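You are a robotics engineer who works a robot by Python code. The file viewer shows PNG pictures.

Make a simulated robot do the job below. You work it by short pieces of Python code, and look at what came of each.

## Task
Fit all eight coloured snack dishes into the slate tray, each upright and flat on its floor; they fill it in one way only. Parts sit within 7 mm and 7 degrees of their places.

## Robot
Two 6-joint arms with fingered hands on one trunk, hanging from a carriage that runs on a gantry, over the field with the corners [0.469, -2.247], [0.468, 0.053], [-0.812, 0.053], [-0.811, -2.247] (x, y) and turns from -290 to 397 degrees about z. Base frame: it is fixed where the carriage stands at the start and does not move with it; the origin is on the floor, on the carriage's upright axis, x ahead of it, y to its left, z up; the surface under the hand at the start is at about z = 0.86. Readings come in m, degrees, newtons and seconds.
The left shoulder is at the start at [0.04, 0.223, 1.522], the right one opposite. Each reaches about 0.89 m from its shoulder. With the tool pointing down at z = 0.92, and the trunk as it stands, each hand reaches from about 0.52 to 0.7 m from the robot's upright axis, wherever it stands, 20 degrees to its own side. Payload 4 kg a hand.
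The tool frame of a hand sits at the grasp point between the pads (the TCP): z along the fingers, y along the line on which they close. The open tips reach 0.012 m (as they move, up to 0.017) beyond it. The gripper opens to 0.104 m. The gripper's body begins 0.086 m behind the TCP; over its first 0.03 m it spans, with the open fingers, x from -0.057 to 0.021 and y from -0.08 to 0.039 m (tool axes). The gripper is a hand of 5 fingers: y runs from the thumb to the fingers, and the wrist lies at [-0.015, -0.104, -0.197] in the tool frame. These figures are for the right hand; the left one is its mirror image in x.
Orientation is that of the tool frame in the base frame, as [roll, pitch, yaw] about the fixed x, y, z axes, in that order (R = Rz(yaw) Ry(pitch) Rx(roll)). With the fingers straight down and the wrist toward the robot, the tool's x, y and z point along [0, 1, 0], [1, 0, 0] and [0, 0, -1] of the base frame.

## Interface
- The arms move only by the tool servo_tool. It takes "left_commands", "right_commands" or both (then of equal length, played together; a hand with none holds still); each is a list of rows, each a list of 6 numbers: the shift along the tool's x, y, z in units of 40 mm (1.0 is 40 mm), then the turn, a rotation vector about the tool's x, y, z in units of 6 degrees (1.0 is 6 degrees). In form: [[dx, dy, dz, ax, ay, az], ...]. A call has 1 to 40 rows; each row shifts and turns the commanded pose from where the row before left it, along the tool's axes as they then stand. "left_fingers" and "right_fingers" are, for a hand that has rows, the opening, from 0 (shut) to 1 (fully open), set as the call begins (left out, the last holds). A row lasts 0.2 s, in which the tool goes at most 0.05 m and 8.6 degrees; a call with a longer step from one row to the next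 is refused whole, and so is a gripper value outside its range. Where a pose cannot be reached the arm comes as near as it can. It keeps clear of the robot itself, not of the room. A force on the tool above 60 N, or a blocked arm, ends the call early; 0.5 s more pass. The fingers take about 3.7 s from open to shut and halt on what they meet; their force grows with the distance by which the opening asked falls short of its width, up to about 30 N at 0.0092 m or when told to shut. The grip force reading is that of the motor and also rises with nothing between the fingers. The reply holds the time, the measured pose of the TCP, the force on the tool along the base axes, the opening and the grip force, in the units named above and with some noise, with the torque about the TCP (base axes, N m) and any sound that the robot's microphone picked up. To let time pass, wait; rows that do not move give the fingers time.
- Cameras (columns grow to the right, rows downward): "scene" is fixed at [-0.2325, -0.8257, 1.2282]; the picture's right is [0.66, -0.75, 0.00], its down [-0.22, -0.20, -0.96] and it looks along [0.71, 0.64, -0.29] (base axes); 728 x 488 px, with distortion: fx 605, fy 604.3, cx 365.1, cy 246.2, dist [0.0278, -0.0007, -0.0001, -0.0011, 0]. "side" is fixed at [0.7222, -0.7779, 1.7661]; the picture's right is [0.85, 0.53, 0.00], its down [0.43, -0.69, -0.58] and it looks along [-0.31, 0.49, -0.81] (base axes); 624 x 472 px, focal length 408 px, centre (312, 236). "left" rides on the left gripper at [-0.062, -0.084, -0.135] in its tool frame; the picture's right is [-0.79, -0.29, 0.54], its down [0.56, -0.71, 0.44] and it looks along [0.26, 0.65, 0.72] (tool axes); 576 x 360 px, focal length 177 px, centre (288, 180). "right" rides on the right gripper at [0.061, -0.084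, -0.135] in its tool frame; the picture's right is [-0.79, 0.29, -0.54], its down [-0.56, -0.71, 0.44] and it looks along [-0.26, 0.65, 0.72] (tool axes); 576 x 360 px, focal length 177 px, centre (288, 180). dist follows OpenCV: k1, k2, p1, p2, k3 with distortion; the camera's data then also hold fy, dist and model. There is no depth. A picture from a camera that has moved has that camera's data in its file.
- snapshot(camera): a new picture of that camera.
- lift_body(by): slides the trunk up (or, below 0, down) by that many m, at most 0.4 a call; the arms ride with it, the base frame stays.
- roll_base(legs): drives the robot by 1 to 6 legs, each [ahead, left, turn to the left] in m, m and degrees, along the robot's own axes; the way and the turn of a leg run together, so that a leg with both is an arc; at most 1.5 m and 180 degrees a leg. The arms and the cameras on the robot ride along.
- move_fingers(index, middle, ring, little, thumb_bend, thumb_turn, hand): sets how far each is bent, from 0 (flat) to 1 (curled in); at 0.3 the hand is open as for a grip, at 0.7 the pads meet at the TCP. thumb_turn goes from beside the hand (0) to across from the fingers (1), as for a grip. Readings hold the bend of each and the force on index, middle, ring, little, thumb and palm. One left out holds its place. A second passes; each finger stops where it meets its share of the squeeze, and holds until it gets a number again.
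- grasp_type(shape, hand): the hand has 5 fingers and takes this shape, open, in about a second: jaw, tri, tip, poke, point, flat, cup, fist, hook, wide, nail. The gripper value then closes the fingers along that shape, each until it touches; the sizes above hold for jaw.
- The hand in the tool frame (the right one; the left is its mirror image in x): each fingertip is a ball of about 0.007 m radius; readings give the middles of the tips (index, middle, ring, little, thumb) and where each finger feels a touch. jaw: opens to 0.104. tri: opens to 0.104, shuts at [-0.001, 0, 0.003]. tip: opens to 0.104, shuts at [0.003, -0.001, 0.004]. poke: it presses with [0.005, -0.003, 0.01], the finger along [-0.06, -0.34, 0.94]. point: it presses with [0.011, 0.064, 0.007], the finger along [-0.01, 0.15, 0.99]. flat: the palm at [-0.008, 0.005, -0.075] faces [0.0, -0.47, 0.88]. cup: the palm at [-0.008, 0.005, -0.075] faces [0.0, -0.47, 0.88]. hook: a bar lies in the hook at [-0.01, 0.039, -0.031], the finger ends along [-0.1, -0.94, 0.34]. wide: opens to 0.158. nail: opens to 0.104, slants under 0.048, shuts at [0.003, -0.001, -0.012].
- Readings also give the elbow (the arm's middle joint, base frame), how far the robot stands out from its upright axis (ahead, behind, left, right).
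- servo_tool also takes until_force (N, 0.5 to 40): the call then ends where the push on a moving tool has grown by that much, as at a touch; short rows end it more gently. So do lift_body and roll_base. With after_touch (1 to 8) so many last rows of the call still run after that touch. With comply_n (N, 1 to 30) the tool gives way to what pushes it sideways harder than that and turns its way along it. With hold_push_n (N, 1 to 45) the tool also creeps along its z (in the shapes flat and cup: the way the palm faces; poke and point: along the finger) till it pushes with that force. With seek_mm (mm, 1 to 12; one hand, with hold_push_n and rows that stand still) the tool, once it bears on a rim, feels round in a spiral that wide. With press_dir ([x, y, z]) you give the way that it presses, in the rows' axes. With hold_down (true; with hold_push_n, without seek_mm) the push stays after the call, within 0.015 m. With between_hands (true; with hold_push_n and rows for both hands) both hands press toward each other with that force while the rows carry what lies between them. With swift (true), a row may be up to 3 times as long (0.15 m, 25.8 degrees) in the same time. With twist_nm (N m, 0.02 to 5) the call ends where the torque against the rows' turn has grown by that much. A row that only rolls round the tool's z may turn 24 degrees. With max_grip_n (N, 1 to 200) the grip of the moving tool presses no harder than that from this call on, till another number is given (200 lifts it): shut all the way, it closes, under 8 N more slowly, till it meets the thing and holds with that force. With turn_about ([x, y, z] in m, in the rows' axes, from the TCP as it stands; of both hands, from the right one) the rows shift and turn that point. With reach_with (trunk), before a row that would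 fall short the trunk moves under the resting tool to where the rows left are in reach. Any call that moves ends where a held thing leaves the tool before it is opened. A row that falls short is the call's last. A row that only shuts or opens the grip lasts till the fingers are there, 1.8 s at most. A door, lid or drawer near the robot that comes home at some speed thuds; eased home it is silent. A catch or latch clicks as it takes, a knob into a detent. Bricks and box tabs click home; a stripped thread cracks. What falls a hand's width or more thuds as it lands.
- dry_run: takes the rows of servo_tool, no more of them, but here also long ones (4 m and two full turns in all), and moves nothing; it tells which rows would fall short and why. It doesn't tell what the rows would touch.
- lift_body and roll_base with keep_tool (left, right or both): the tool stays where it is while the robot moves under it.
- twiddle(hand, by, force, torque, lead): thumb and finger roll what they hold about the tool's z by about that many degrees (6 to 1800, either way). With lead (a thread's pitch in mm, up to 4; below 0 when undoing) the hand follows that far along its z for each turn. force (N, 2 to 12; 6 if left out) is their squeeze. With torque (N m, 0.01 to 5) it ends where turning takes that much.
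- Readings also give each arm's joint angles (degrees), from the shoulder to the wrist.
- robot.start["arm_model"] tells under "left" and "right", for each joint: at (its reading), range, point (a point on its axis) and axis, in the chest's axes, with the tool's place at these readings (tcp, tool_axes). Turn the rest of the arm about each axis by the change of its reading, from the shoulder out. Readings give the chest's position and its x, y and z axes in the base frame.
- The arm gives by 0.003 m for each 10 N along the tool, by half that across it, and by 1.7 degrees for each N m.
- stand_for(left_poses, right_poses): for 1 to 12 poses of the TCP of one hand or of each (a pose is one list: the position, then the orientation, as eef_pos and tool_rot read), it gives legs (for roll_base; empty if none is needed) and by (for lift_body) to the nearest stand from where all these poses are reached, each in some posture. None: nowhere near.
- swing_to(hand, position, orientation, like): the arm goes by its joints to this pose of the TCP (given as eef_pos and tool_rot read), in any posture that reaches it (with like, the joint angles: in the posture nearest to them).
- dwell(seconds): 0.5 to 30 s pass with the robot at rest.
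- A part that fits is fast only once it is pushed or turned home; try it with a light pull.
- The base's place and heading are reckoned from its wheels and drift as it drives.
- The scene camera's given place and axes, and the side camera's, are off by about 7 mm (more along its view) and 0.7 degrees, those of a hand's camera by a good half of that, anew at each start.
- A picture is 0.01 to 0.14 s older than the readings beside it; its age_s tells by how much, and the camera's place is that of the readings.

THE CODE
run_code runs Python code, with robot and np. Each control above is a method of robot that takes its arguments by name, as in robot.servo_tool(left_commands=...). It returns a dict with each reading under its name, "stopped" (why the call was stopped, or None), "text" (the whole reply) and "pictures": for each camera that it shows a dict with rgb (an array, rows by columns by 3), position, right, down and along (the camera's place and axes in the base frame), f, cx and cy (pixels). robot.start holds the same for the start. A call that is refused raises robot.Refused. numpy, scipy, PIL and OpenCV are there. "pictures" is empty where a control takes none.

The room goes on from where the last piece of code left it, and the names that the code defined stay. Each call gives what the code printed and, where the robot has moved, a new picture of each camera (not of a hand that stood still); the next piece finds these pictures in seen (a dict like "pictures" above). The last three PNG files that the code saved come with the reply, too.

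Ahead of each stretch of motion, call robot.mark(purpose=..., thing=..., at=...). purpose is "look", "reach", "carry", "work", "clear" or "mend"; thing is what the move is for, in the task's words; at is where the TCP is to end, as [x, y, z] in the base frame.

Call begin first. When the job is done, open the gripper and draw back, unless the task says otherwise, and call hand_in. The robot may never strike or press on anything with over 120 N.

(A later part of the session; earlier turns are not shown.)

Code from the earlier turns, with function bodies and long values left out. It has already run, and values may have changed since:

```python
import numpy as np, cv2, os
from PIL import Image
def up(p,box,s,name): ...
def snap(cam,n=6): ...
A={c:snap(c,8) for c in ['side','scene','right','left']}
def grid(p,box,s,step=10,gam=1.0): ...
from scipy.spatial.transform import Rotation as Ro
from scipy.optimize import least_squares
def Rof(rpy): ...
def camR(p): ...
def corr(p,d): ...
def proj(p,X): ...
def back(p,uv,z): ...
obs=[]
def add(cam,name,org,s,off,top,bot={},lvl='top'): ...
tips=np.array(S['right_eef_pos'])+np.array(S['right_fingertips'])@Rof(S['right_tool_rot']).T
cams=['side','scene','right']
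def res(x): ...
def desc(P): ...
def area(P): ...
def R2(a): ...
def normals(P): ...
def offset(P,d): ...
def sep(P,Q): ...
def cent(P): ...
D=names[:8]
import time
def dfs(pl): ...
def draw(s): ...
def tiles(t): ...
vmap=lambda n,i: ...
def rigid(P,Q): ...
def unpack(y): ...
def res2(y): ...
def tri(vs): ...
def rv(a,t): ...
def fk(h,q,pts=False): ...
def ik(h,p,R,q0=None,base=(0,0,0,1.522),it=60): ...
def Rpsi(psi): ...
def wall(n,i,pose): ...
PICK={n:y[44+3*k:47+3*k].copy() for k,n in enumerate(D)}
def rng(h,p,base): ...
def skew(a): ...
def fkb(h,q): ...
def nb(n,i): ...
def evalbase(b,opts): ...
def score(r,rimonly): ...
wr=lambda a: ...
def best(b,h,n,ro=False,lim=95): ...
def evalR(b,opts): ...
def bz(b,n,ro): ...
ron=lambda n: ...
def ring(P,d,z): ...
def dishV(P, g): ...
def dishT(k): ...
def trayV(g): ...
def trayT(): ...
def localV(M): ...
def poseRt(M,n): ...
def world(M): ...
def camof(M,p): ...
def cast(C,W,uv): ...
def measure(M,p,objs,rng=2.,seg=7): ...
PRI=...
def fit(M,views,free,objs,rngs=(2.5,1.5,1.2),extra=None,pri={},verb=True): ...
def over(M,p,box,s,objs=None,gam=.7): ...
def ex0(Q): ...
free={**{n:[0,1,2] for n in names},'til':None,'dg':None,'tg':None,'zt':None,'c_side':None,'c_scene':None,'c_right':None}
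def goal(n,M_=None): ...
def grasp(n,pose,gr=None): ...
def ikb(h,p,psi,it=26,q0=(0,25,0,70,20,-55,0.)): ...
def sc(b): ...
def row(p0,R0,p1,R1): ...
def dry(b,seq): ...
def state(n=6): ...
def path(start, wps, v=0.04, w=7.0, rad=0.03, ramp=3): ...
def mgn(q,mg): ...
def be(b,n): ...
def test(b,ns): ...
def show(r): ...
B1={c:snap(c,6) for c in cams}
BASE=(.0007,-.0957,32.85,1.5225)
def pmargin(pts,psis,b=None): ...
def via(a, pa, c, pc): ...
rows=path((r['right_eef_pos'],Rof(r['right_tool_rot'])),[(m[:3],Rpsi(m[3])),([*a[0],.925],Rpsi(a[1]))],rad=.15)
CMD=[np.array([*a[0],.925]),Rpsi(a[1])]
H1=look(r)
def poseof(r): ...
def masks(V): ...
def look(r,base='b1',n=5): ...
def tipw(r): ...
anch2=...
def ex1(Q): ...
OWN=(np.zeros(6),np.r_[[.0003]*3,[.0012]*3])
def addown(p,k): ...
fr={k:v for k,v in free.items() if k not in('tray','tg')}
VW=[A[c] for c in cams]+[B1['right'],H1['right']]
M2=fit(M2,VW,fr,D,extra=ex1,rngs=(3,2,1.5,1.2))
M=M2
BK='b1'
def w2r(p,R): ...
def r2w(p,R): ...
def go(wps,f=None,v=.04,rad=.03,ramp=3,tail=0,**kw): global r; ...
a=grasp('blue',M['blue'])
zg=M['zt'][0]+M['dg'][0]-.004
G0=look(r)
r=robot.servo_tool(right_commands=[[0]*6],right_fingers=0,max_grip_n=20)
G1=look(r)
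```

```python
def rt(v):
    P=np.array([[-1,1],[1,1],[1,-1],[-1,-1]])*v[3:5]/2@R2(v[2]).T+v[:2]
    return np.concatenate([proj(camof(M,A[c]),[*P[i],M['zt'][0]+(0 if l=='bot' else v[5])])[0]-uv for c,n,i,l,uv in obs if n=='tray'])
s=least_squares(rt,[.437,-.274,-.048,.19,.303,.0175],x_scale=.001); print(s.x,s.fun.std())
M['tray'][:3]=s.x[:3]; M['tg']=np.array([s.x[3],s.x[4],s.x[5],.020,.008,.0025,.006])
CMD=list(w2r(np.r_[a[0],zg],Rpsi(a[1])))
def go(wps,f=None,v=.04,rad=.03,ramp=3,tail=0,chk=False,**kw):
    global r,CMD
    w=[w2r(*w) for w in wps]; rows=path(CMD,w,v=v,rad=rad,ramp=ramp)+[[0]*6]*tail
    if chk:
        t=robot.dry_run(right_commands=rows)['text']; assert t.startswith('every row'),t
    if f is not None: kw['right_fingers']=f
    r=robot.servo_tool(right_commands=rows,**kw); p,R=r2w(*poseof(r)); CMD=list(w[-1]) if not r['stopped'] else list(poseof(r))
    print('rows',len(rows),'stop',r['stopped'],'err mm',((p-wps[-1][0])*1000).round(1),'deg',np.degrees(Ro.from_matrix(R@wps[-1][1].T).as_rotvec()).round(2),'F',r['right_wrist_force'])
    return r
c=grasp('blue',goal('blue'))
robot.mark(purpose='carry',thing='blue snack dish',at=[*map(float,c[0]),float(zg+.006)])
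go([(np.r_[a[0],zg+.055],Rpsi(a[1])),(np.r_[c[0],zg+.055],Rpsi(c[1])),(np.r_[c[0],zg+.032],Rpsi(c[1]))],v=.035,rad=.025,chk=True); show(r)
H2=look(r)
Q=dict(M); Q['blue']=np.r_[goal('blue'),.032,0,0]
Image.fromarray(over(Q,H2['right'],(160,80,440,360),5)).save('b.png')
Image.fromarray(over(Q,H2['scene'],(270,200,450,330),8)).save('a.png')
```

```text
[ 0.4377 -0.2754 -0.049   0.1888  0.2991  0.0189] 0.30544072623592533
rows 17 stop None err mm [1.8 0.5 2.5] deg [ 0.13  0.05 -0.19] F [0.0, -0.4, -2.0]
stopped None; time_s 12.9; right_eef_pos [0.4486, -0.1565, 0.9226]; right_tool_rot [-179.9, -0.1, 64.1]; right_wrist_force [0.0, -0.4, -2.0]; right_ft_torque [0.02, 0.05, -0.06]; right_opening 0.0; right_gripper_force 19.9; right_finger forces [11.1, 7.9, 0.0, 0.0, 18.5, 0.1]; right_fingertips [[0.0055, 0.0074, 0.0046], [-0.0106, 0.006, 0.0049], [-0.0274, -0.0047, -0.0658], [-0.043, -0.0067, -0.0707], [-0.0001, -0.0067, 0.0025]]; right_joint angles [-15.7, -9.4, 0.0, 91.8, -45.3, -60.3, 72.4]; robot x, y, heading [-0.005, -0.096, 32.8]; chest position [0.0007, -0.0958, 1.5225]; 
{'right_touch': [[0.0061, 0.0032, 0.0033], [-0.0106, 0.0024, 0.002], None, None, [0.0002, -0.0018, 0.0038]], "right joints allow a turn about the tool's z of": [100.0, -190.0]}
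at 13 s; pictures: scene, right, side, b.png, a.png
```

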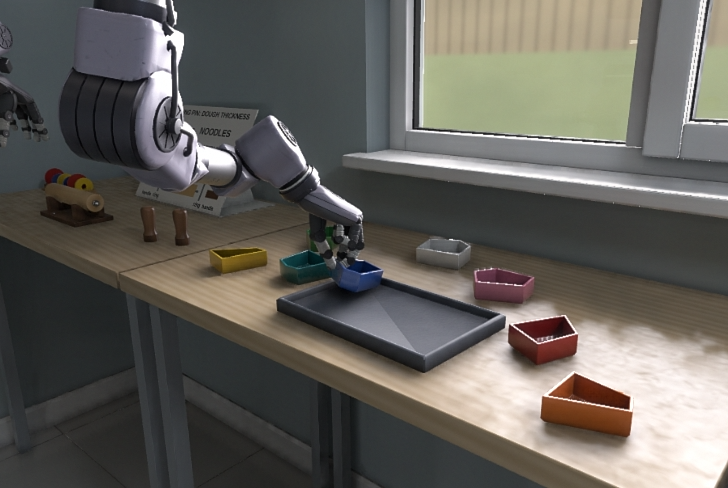

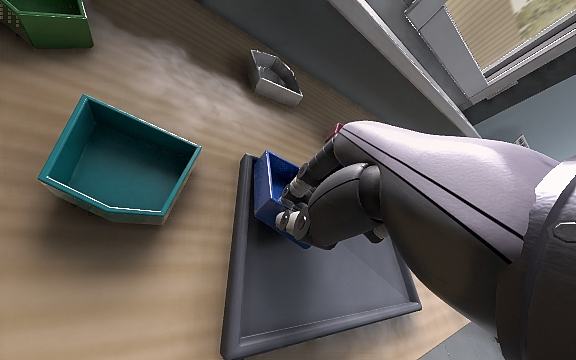

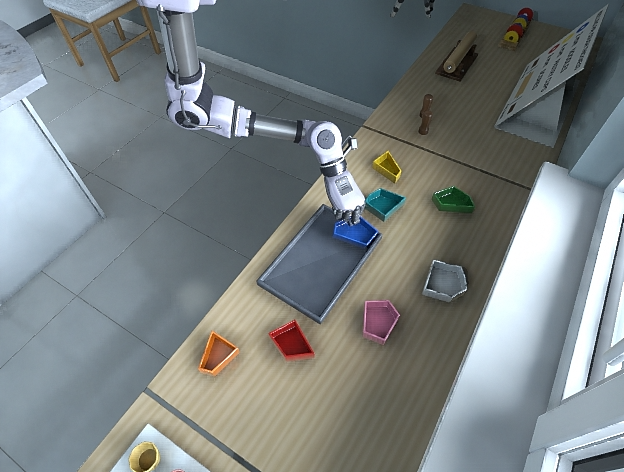

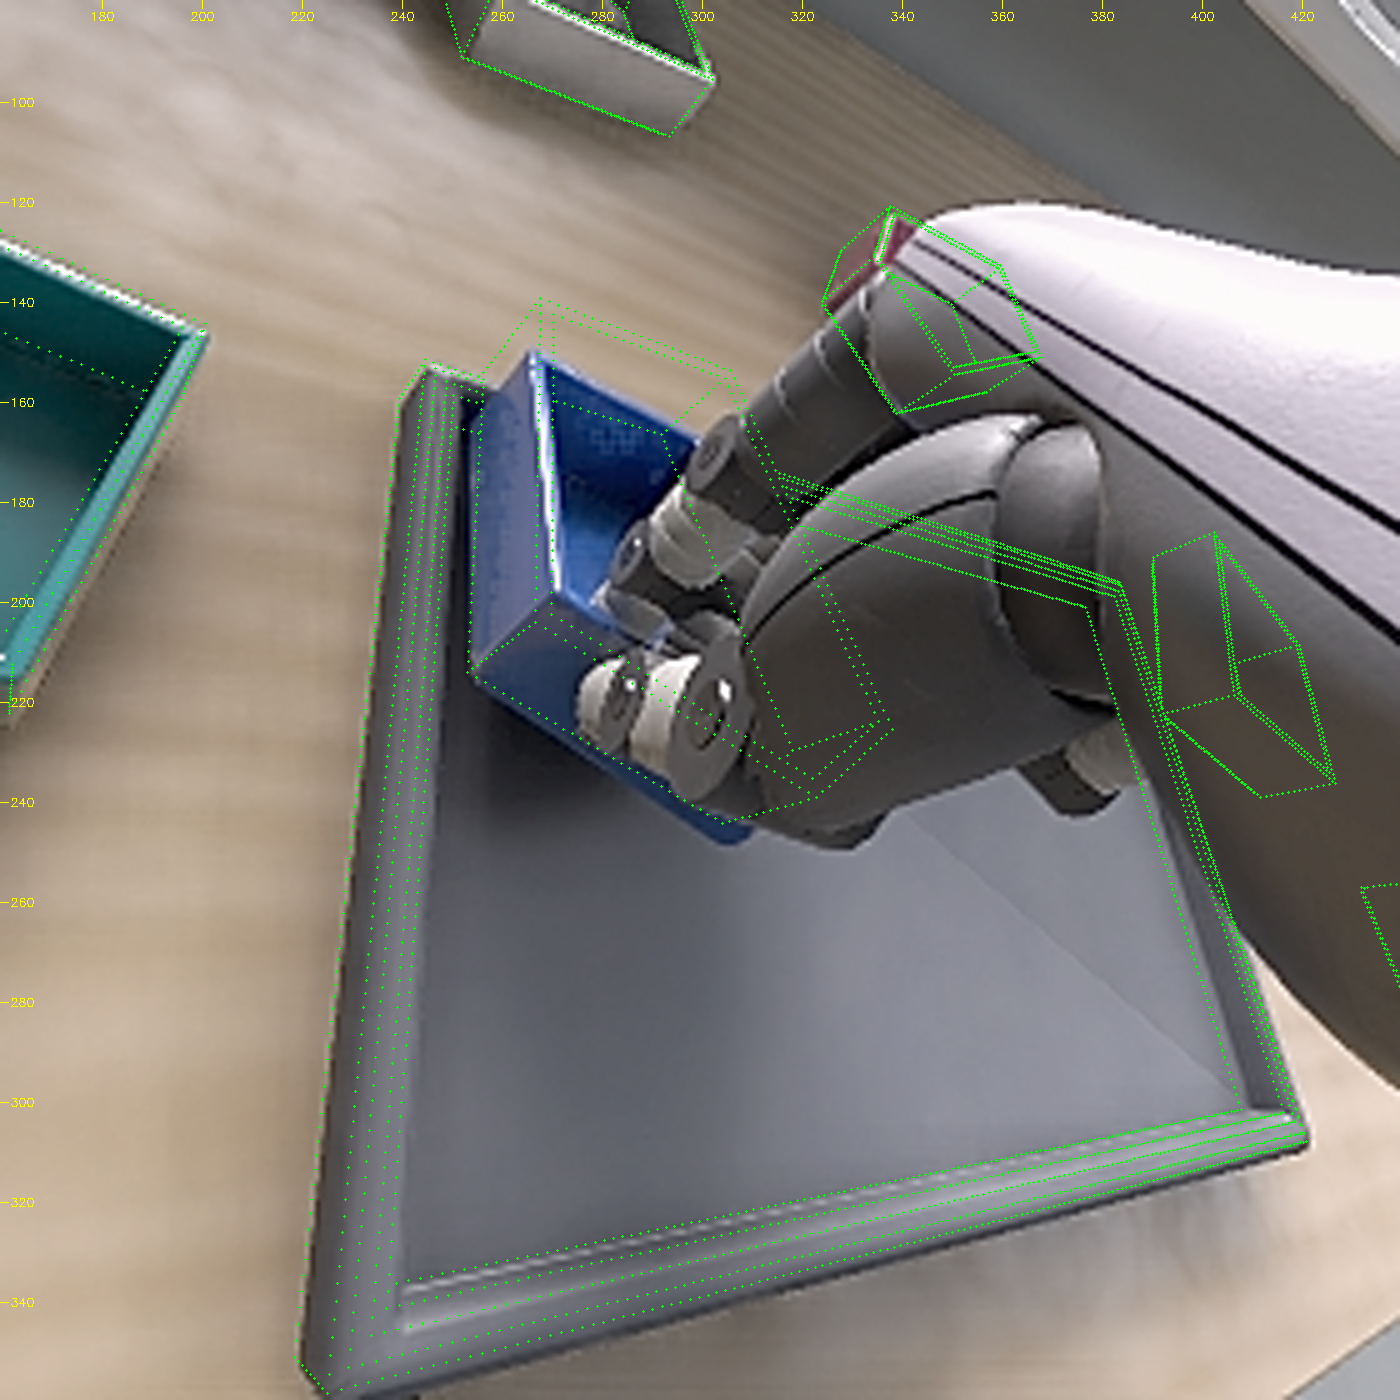

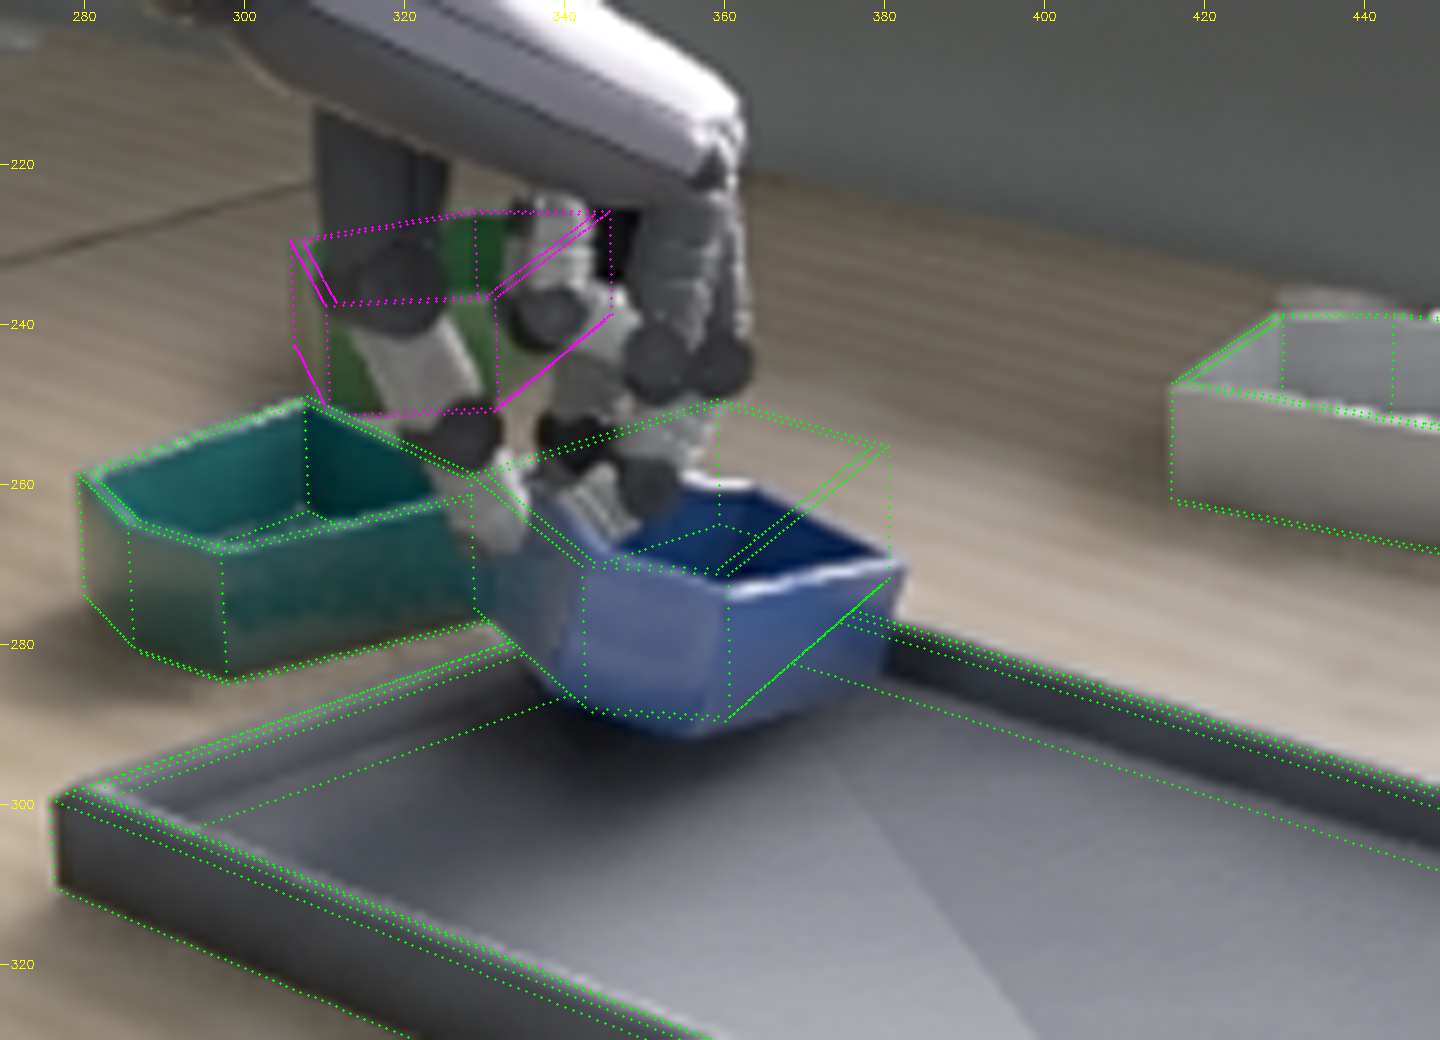

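```python
def corr(p,d):
    q=dict(p); R=camR(p); R2_=R@Ro.from_rotvec(d[3:6]).as_matrix()
    q['position']=p['position']+R@d[:3]; q['right'],q['down'],q['along']=R2_.T
    if len(d)>6:
        q['f']=p['f']*(1+d[6])
        if 'fy' in p: q['fy']=p['fy']*(1+d[6])
    return q
for c_ in cams:
    k='c_'+c_; M[k]=np.r_[M[k][:6],0]; s_=PRI[k][1][:6].copy(); s_[2]*=1.5; PRI[k]=(np.zeros(7),np.r_[s_,.006])
addown(H2['right'],'oH2'); addown(G0['right'],'oG0'); H2['right']['skip']=['blue']
fr.update(oH2=None,oG0=None); VW=[A[c_] for c_ in cams]+[B1['right'],H1['right'],G0['right'],H2['right']]
t0=time.time();M2=fit(M,VW,fr,D,extra=ex1,rngs=(3,2,1.3));print(time.time()-t0)
for k in fr: print(k,M2[k]*1000,fit.sd[k]*1000)
print(ex1(M2))
Image.fromarray(grid(H2['right'],(205,270,435,360),8,gam=.7)).save('a.png')
Image.fromarray(np.hstack([grid(H2['right'],(220,135,330,260),9,gam=.6),grid(H2['side'],(320,170,400,295),9,gam=.7)])).save('b.png')
```

```text
side {'yellow': (21, 0.08), 'teal': (24, 0.13), 'green': (27, 0.13), 'grey': (26, 0.22), 'pink': (19, 0.07), 'red': (23, 0.22), 'orange': (37, 0.08), 'blue': (19, 0.05)}
  scene {'yellow': (33, 0.12), 'teal': (28, 0.24), 'green': (18, 0.12), 'grey': (24, 0.16), 'pink': (39, 0.15), 'red': (49, 0.08), 'orange': (65, 0.05), 'blue': (37, 0.19)}
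  right {'yellow': (6, 0.31), 'teal': (52, 0.07), 'green': (17, 0.19), 'grey': (20, 0.05), 'pink': (24, 0.08), 'red': (11, 0.15), 'orange': (12, 0.19), 'blue': (3, 0.07)}
  right {'yellow': (51, 0.05), 'teal': (47, 0.14), 'green': (18, 0.21), 'grey': (14, 0.07), 'blue': (29, 0.16)}
  right {'pink': (80, 0.22), 'blue': (18, 0.23)}
  right {'pink': (113, 0.17), 'blue': (16, 0.06)}
  right {'teal': (89, 0.22), 'green': (24, 0.09), 'grey': (35, 0.08)}
17.41026496887207
yellow [ 441.9538  105.0408 -270.0721    0.        0.        0.    ] [1.6082 2.0778 7.0612]
teal [ 496.0679  -34.5907 -231.4118    0.        0.        0.    ] [0.9302 2.2005 3.7466]
green [657.0959  79.443  852.1563   0.       0.       0.    ] [1.2435 1.5906 9.974 ]
grey [ 732.2066 -178.1933  128.2803    0.        0.        0.    ] [1.1753 1.2494 9.2215]
pink [  639.133   -357.7348 -1437.9419     0.         0.         0.    ] [0.9613 1.0483 3.8446]
red [ 496.94   -502.2634 -510.4543    0.        0.        0.    ] [0.8459 2.07   8.3181]
orange [ 371.0641 -611.8579 1545.3799    0.        0.        0.    ] [1.0272 0.9507 5.624 ]
blue [ 729.3827 -490.532   156.0553    0.        0.        0.    ] [1.0939 2.1814 6.4721]
til [ 170.2979  280.2445    7.6456    9.3711  -44.6355    8.0684   86.4338  -68.1479  -22.6889   70.0822    0.8867 -107.6125    8.9285  -67.6332  -15.3102
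  -15.603    11.6835   20.4197    0.8659   52.5321  -16.1272   79.0884    1.2111] [2.4717 5.0346 0.4563 0.5259 1.0775 0.3788 1.6704 1.1408 0.6439 1.2341 0.5232 1.6304 0.3589 1.4029 0.689  0.7328 0.4599 0.3927 0.3951 1.1082 0.5759 1.4941
 0.62  ]
dg [31.1032  3.3004  3.6435  1.5963] [0.3213 0.0459 0.6523 0.4175]
zt [861.3086] [0.6506]
c_side [-0.171  -5.5667  8.6495  3.2989 -0.62   10.1006  2.4053] [2.4804 2.024  4.6098 2.013  2.5017 2.0488 4.762 ]
c_scene [ 4.1333 -6.1927  9.705  10.5416 -2.7132 11.1628 -0.9873] [1.5997 0.7884 3.2914 0.8983 2.0589 0.8617 3.1961]
c_right [ 0.6386  2.0515  7.2676 -2.409  -3.7578 -0.6113 -3.1058] [0.4545 0.4153 0.8317 1.3963 1.4657 1.3273 2.2261]
b1 [ 0.0891 -0.2411 -0.7326] [0.6908 0.8059 1.8587]
oA [-0.0771  0.0507 -0.0324 -0.0227 -0.514   0.4454] [0.2787 0.289  0.2805 0.978  0.9918 1.0589]
oB [-0.2851  0.278  -0.0249 -0.9524 -1.6568 -0.6754] [0.2788 0.2773 0.2798 0.938  0.9535 0.9547]
oH1 [-0.0885 -0.2333  0.0425  0.5506 -0.1466  0.4324] [0.2383 0.2434 0.2393 1.091  1.0747 1.0775]
oH2 [-0.2272 -0.1637  0.1434  0.2247  0.3888  0.1381] [0.284  0.2803 0.2696 0.9709 1.0782 1.0481]
oG0 [ 0.228   0.1314 -0.1032 -0.0482  0.3214 -0.3357] [0.2274 0.2391 0.2394 1.0846 1.0871 1.0904]
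[-0.0539 -0.2496 -0.3629  0.6602  0.1825  0.6045 -0.255   0.2329 -0.5567  1.0255  0.5193  0.0729 -0.0002  0.2263  1.5502 -0.5269  1.1356  0.0416  1.2307
 -0.3111 -0.229   0.5816]
at 13 s; pictures: a.png, b.png
```

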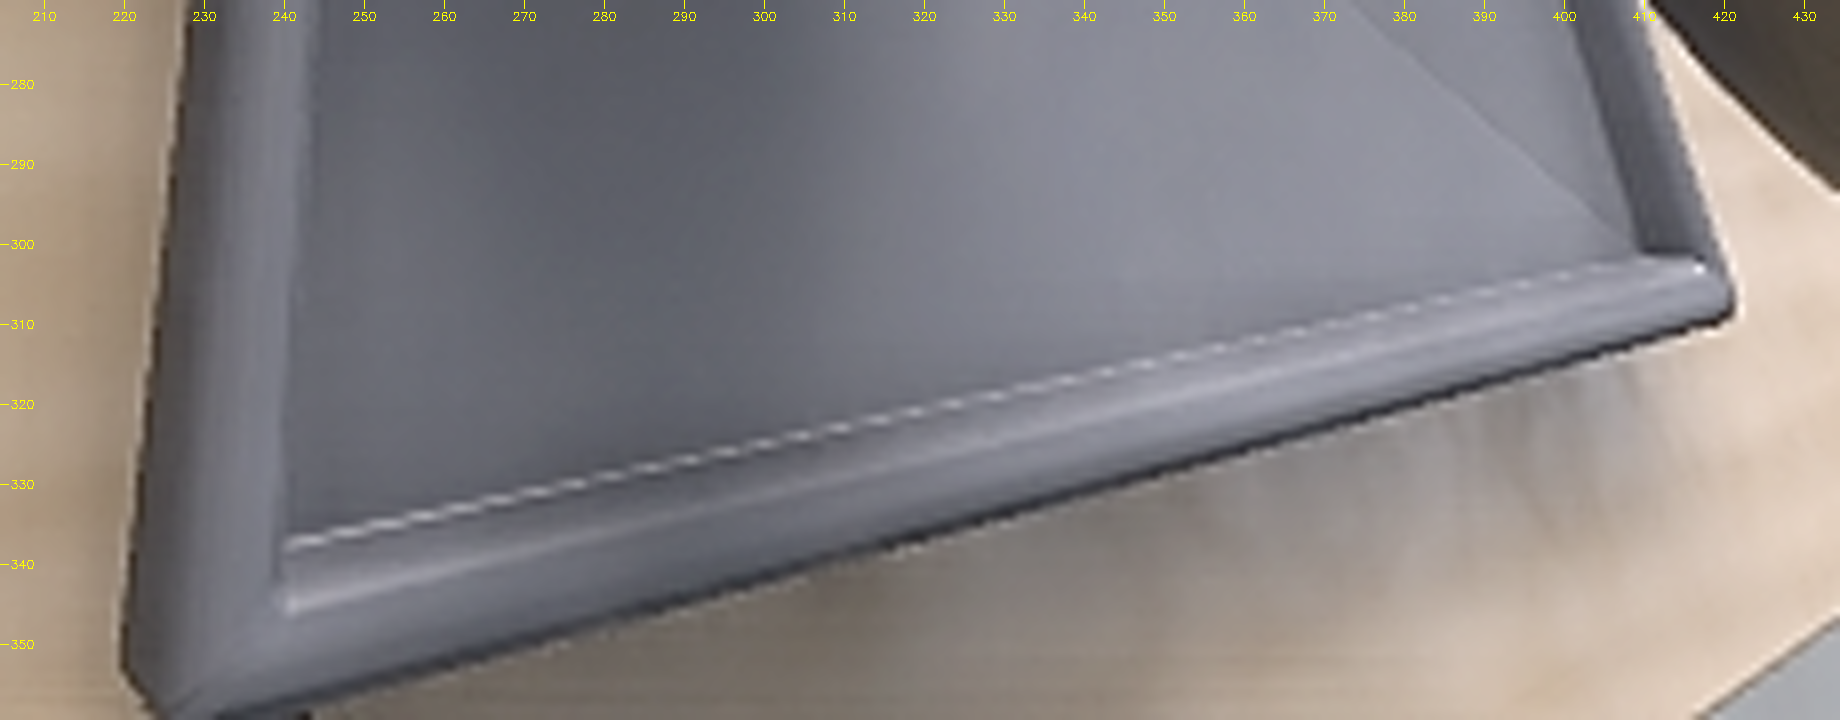

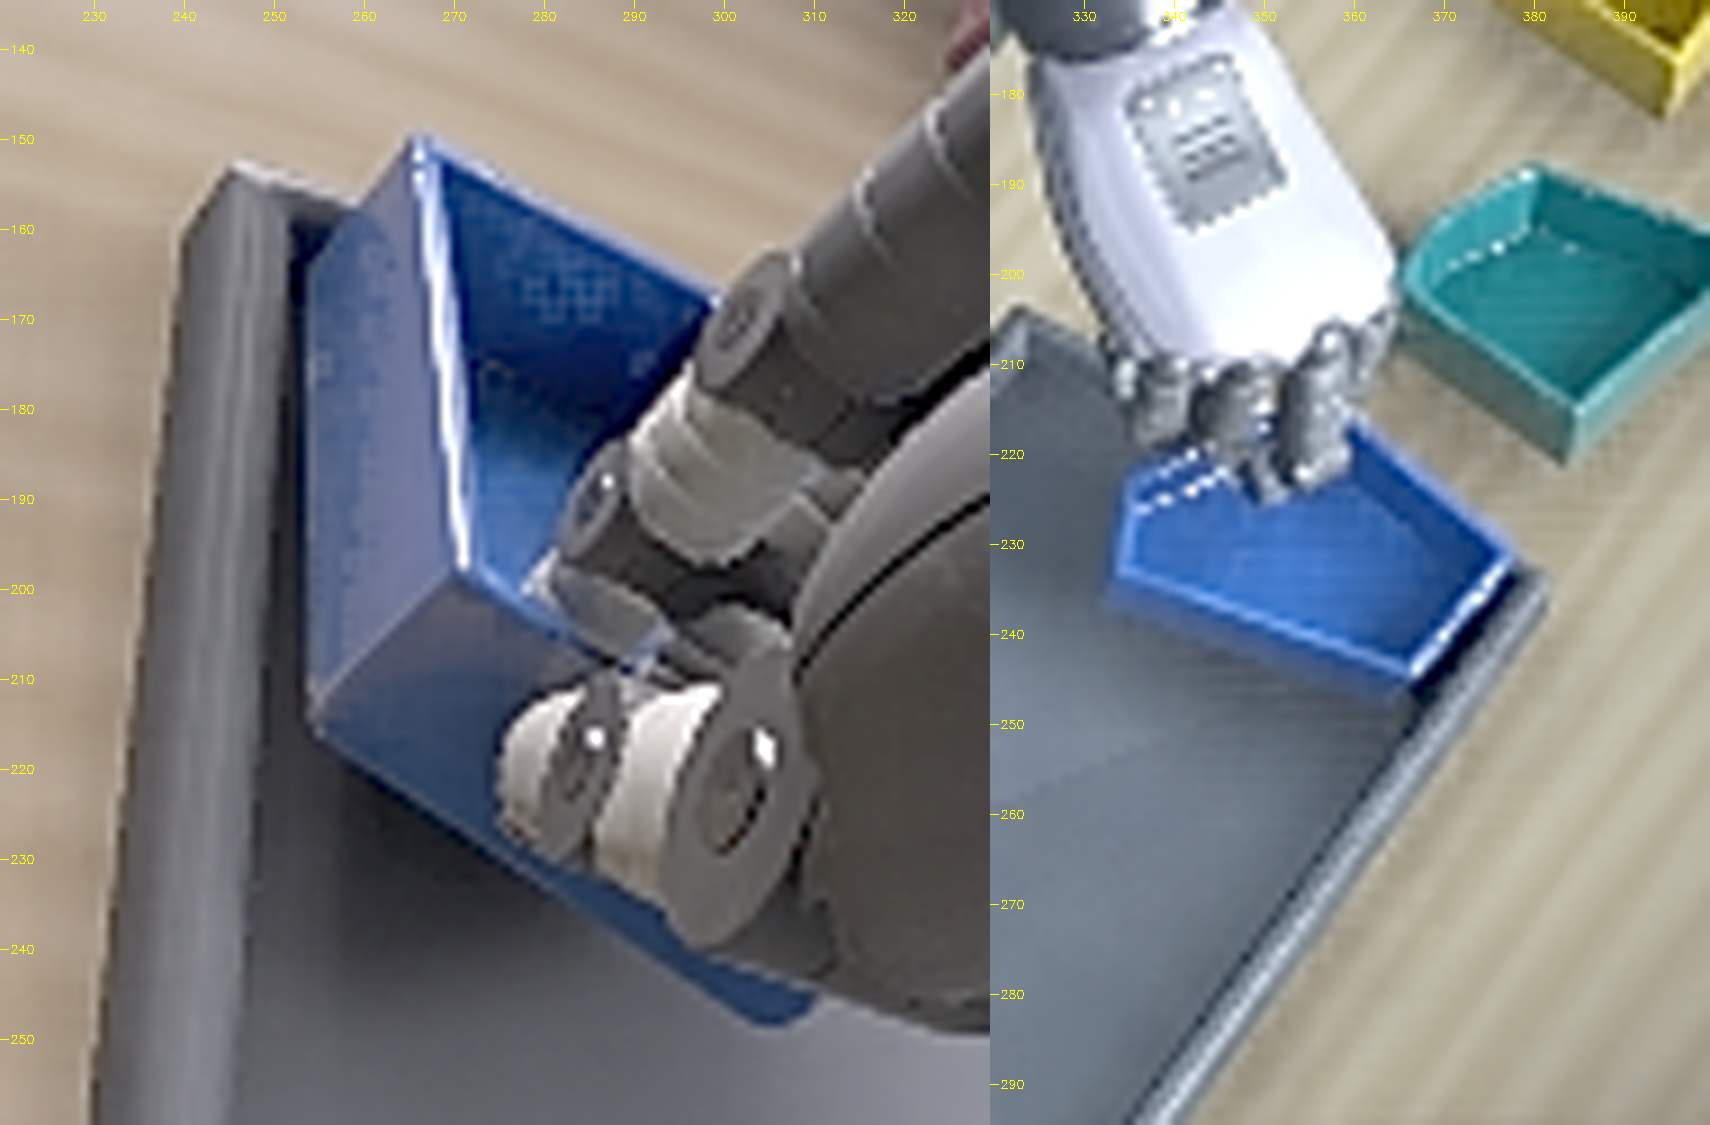

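```python
M=M2
TL=[];TP=[]
def tl(p,org,s,e,rg,pts): TL.extend((p,e,rg,np.array(org)+np.array(q)/s) for q in pts)
def tp(p,org,s,i,rg,q): TP.append((p,4*rg+i,np.array(org)+np.array(q)/s))
p=H2['right'];o=(205,270)
tl(p,o,8,0,[0],[(186,0),(150,345)]);tp(p,o,8,0,0,(119,668));tl(p,o,8,0,[4],[(315,0),(283,540)]);tl(p,o,8,3,[5],[(290,541),(1000,388)]);tp(p,o,8,3,5,(1640,250))
tl(p,o,8,3,[1],[(300,712),(1000,519)]);tp(p,o,8,3,1,(1735,316));tl(p,o,8,2,[5],[(1563,0)]);tl(p,o,8,2,[2],[(1660,70),(1718,250)])
o=(220,135);tp(p,o,9,1,0,(180,238));tl(p,o,9,0,[0],[(88,1120)]);tp(p,o,9,1,1,(232,165));tl(p,o,9,0,[4],[(290,222),(262,780),(236,1120)])
p=B1['right'];tp(p,(50,40),4,0,5,(167,742));tl(p,(50,40),4,3,[5],[(335,1280)]);tp(p,(50,40),4,0,1,(104,712));tp(p,(50,40),4,1,1,(666,565));tp(p,(50,40),4,2,1,(945,1160))
p=A['right'];tl(p,(40,30),6,0,[5],[(230,715)]);tp(p,(40,30),6,1,5,(745,449));tl(p,(40,30),6,1,[5],[(1368,910)])
p=A['scene'];tl(p,(270,262),7,0,[5],[(160,278)]);tp(p,(270,262),7,1,5,(636,114));tl(p,(270,262),7,1,[5],[(1535,402)]);tl(p,(270,262),7,0,[2],[(300,172)]);tl(p,(270,262),7,1,[2],[(1100,200)])
for c_,n,i,l,uv in obs:
    if n=='tray': TP.append((A[c_],i+(0 if l=='bot' else 4),uv))
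def extray(Q):
    V=world(Q)['tray']; o=[]; Cc={}
    for p,i,uv in TP:
        C=Cc.get(id(p)) or Cc.setdefault(id(p),camof(Q,p)); o+=list(proj(C,V[i])[0]-uv)
    for p,e,rg,uv in TL:
        C=Cc.get(id(p)) or Cc.setdefault(id(p),camof(Q,p)); a_,b_=proj(C,V[[4*rg[0]+e,4*rg[0]+(e+1)%4]]); t=(b_-a_)/np.linalg.norm(b_-a_); o.append((uv-a_)@[-t[1],t[0]])
    return np.array(o)/.5
def ft(v):
    Q=dict(M);Q['tray']=np.r_[v[:3],0,0,0];Q['tg']=v[3:].copy(); return np.r_[extray(Q),(v[8]-.0025)/.001,(v[6]-v[5]-.0025)/.001]
s=least_squares(ft,np.r_[M['tray'][:3],M['tg']],x_scale=.001,loss='soft_l1'); print(s.x*1000,s.fun.round(1))
M['tray'][:3]=s.x[:3];M['tg']=s.x[3:].copy()
print('inner',(M['tg'][:2]-2*M['tg'][4])*1000,'tiling',M['til'][:2]*1000,'half gap',M['til'][22]*1000)
def setpose(M,n,R,t):
    z=R[:,2]; ax=np.cross([0,0,1],z); s_=np.linalg.norm(ax); tv=ax/max(s_,1e-9)*np.arcsin(s_); Rz=Ro.from_rotvec(tv).as_matrix().T@R
    M[n]=np.r_[t[:2],np.arctan2(Rz[1,0],Rz[0,0]),t[2]-M['zt'][0],tv[:2]]
for n in D: M[n+'0']=M[n].copy()
hp=[(H2['right'],10,(220+468/9,135+570/9)),(H2['right'],11,(220+416/9,135+132/9)),(H2['side'],11,(320+528/9,170+552/9)),(H2['side'],12,(320+425/9,170+682/9)),(H2['side'],13,(320+124/9,170+575/9)),(H2['scene'],12,(270+908/8,200+565/8)),(H2['scene'],13,(270+725/8,200+597/8))]
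s=least_squares(lambda v:np.concatenate([proj(camof(M,p),world({**M,'blue':v})['blue'][i])[0]-uv for p,i,uv in hp]),np.r_[goal('blue'),.02,0,.2],x_scale=.001); print(s.x,s.fun.round(1))
M['blue']=s.x; H2['right']['skip']=[]
M=fit(M,[H2[c_] for c_ in cams],{'blue':None},['blue'],rngs=(2,1.5,1.2)); print(M['blue'],np.degrees(M['blue'][[2,4,5]]),fit.sd)
def intray(X): return np.c_[(X[:,:2]-M['tray'][:2])@R2(M['tray'][2]),X[:,2]-M['zt'][0]]*1000
print(intray(world(M)['blue'][:5]).round(1))
def inhand(n,rr=None):
    p,R=r2w(*poseof(rr or r)); Rd,t=poseRt(M,n); return R.T@Rd,R.T@(t-p)
Rh,th=inhand('blue'); print('up in tool',Rh[:,2],'rim',localV(M)['blue'][10:15]@Rh.T+th)
Image.fromarray(np.hstack([over(M,H2['right'],(220,135,330,260),7),over(M,H2['scene'],(300,200,410,325),7)])).save('b.png')
```

```text
[ 437.0791 -274.7126  -46.3927  188.9566  299.6342   18.6802   21.0965    9.7904    2.5433    9.4827] [-0.3  1.8  0.6  1.   0.3 -0.7  0.9 -1.5 -0.4 -0.6 -1.5 -2.8  0.2  1.4 -0.6  0.2 -0.7 -0.2 -1.2 -0.3 -1.3  0.7 -0.5  0.3  0.   0.   0.2  0.9 -0.4  0.5 -1.
  0.9 -0.1  0.9 -1.  -0.9  0.3 -0.7 -0.7  0.5 -1.2 -0.1 -0.6  0.3  0.4  0.  -0.2 -0.5  0.4  0.3 -0.1 -0.8 -0.1  0.2 -1.3 -2.2 -0.5 -1.2 -1.  -0.8 -2.1 -1.2
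 -0.3  0.4 -3.  -1.9 -0.2  0.1  0.8 -0.2 -1.   1.   0.2 -1.4  2.4  0.3 -1.2 -0.6 -0.1 -1.   0.  -0.1]
inner [169.3758 280.0534] tiling [170.2979 280.2445] half gap 1.2110976048621431
[ 0.474  -0.17   -0.1248  0.0241  0.159   0.2807] [-0.1 -0.1  0.2  0.1 -0.1  0.1 -0.3 -0.4  0.3 -0.2 -0.2 -0.   0.4  0.2]
  side {'blue': (18, 0.07)}
  scene {'blue': (15, 0.2)}
  right {'blue': (28, 0.1)}
[ 0.4754 -0.1709 -0.1224  0.0233  0.1247  0.2721] [-7.0113  7.1461 15.5892] {'blue': array([0.0004, 0.0004, 0.006 , 0.0003, 0.0087, 0.0074])}
[[ 10.8 140.1  33.8]
 [ 78.9 135.9  13.8]
 [ 74.5  87.3   9.5]
 [ -5.3  60.   29.2]
 [-17.5  84.1  35.5]]
up in tool [ 0.0084  0.2931 -0.956 ] rim [[ 0.0232  0.0033 -0.0027]
 [ 0.047   0.07    0.018 ]
 [-0.0019  0.0861  0.0225]
 [-0.06    0.0217  0.0023]
 [-0.0414 -0.0007 -0.0044]]
at 13 s; pictures: b.png
```

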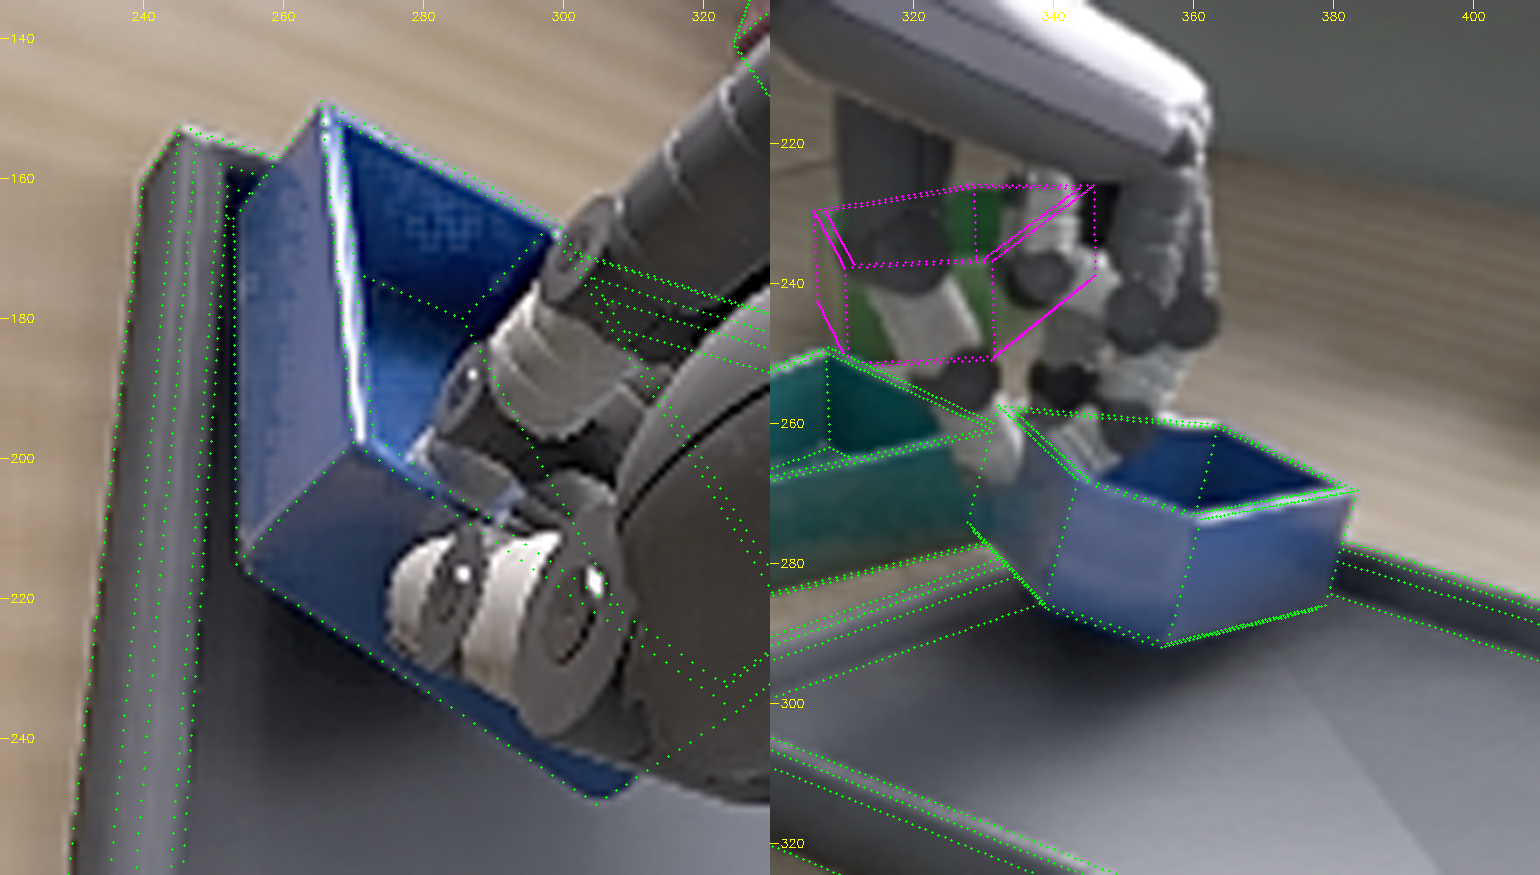

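```python
Q=fit(M,[H2['scene'],H2['side']],{'pink':[0,1,2],'red':[0,1,2]},['pink','red']); print((Q['pink']-M['pink'])*1000,(Q['red']-M['red'])*1000)
def target(n,off=(0,0),dz=0,hold=None,dyaw=0):
    Rh,th=hold or inhand(n); g=goal(n); Rd=Ro.from_rotvec([0,0,g[2]+dyaw]).as_matrix(); t=np.r_[g[:2]+R2(g[2])@np.array(off),M['zt'][0]+M['tg'][6]+dz]
    R=Rd@Rh.T; return t-R@th,R
HOLD=inhand('blue'); T1=target('blue',(-.003,-.003),.005); print(T1[0],Ro.from_matrix(T1[1]).as_euler('xyz',degrees=True))
print(robot.dry_run(right_commands=path(CMD,[w2r(*T1),w2r(*target('blue'))],v=.015))['text'])
print(ik('right',*T1,r['right_joint angles'],BASE))
```

```text
scene {'pink': (39, 0.13), 'red': (50, 0.06)}
  side {'pink': (18, 0.08), 'red': (24, 0.12)}
[-0.1007 -0.0654  4.1148  0.      0.      0.    ] [-0.0384 -0.0022  0.2348  0.      0.      0.    ]
[ 0.4399 -0.1599  0.9032] [162.955   -0.4833  68.4991]
every row is in reach
right fingertips at the last pose, as now bent (base frame): [[0.454, -0.152, 0.897], [0.447, -0.167, 0.898], [0.412, -0.172, 0.961], [0.403, -0.185, 0.965], [0.438, -0.153, 0.896]]
(array([-20.6924,  -9.7027,   0.    ,  79.8512, -78.3455, -46.4238, 100.958 ]), np.float64(0.00013129949168154696), np.float64(13.29732736731735))
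at 13 s; pictures: scene, side
```

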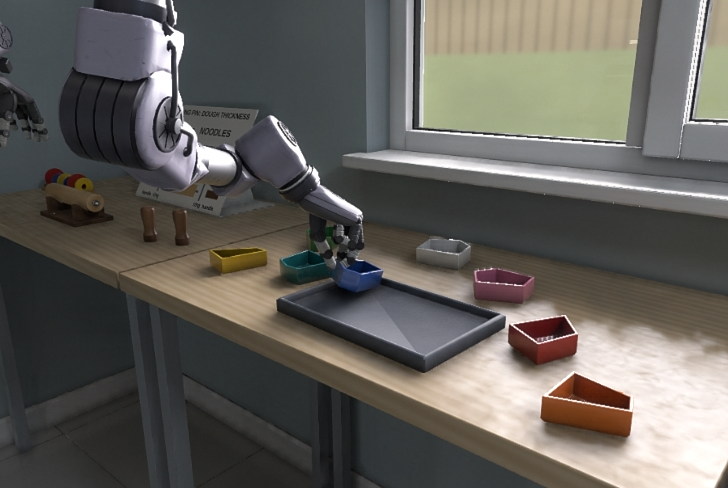

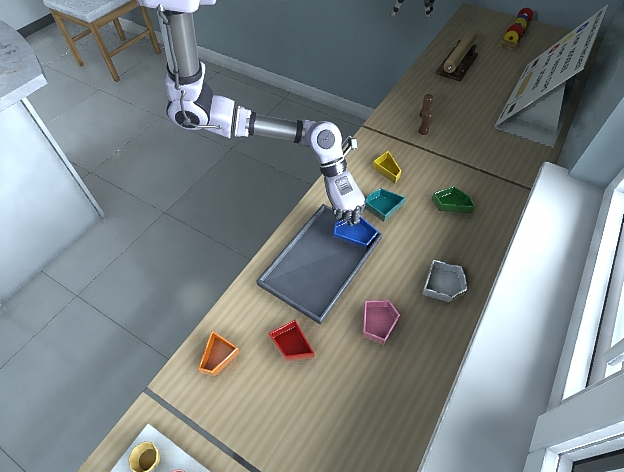

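```python
T1=target('blue',(-.003,-.004),.008)
go([T1],v=.012,f=0,max_grip_n=200,ramp=2); show(r)
def held(n,V,key,hold,others=[],rngs=(3,2,1.2)):
    global M
    p,R=r2w(*poseof(V['r'])); setpose(M,n,R@hold[0],p+R@hold[1]); addown(V['right'],key)
    if others: M=fit(M,[V['right']],{key:None},others,rngs=(2.5,1.5)); print('own',M[key]*1000)
    M=fit(M,[V[c_] for c_ in cams],{n:None},[n],rngs=rngs); report(n)
    Rh,th=inhand(n,V['r']); print('up in tool deg',np.degrees(np.arcsin(Rh[:2,2])),'change deg',np.degrees(Ro.from_matrix(Rh@hold[0].T).as_rotvec()),'mm',(th-hold[1])*1000)
    return Rh,th
def report(n):
    g=goal(n); print(n,'off mm',((M[n][:2]-g[:2])@R2(g[2])*1000).round(1),'yaw',np.degrees(M[n][2]-g[2]).round(1),'z',(M[n][3]*1000).round(1),'tilt',np.degrees(M[n][4:]).round(1))
H3=look(r); HOLD=held('blue',H3,'oH3',HOLD,['teal','green','grey'])
print(intray(world(M)['blue'][5:10]).round(1))
Image.fromarray(np.hstack([over(M,H3['right'],(220,135,330,260),7),over(M,H3['scene'],(300,200,410,325),7)])).save('b.png')
```

```text
rows 5 stop None err mm [2.  1.6 2.6] deg [ 0.25  0.06 -0.14] F [0.2, 0.3, -1.8]
stopped None; time_s 14.3; right_eef_pos [0.4416, -0.1591, 0.9088]; right_tool_rot [163.1, -0.7, 68.4]; right_wrist_force [0.2, 0.3, -1.8]; right_ft_torque [0.01, 0.03, 0.01]; right_opening 0.0; right_gripper_force 29.2; right_finger forces [17.3, 12.8, 0.0, 0.0, 30.0, 0.0]; right_fingertips [[0.0061, 0.0066, 0.0038], [-0.0096, 0.006, 0.0032], [-0.0274, -0.0047, -0.0658], [-0.043, -0.0067, -0.0707], [-0.0003, -0.0061, 0.0024]]; right_joint angles [-20.8, -9.9, 0.0, 81.2, -77.2, -46.5, 99.3]; robot x, y, heading [-0.005, -0.096, 32.8]; chest position [0.0007, -0.0958, 1.5225]; 
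{'right_touch': [[0.006, 0.0028, 0.0029], [-0.0103, 0.0017, 0.0019], None, None, [0.0002, -0.0023, 0.0028]], "right joints allow a turn about the tool's z of": [0.0, -40.0]}
  right {'teal': (101, 0.4), 'green': (40, 0.16), 'grey': (29, 0.18)}
own [ 0.3099 -0.5403 -0.1413  1.0031  0.0187  2.6926]
  side {'blue': (24, 0.21)}
  scene {'blue': (16, 0.27)}
  right {'blue': (26, 0.09)}
blue off mm [-3.7 -2.9] yaw -0.3 z 19.5 tilt [1.1 0.1]
up in tool deg [-0.3332 17.3824] change deg [0.3374 0.7252 0.4183] mm [-1.3912 -2.1791 -0.1639]
[[  6.7 136.1  21.8]
 [ 80.5 135.7  21.7]
 [ 80.2  84.1  20.7]
 [ -2.6  51.3  20.2]
 [-18.6  76.6  20.7]]
at 14 s; pictures: scene, right, side, b.png
```

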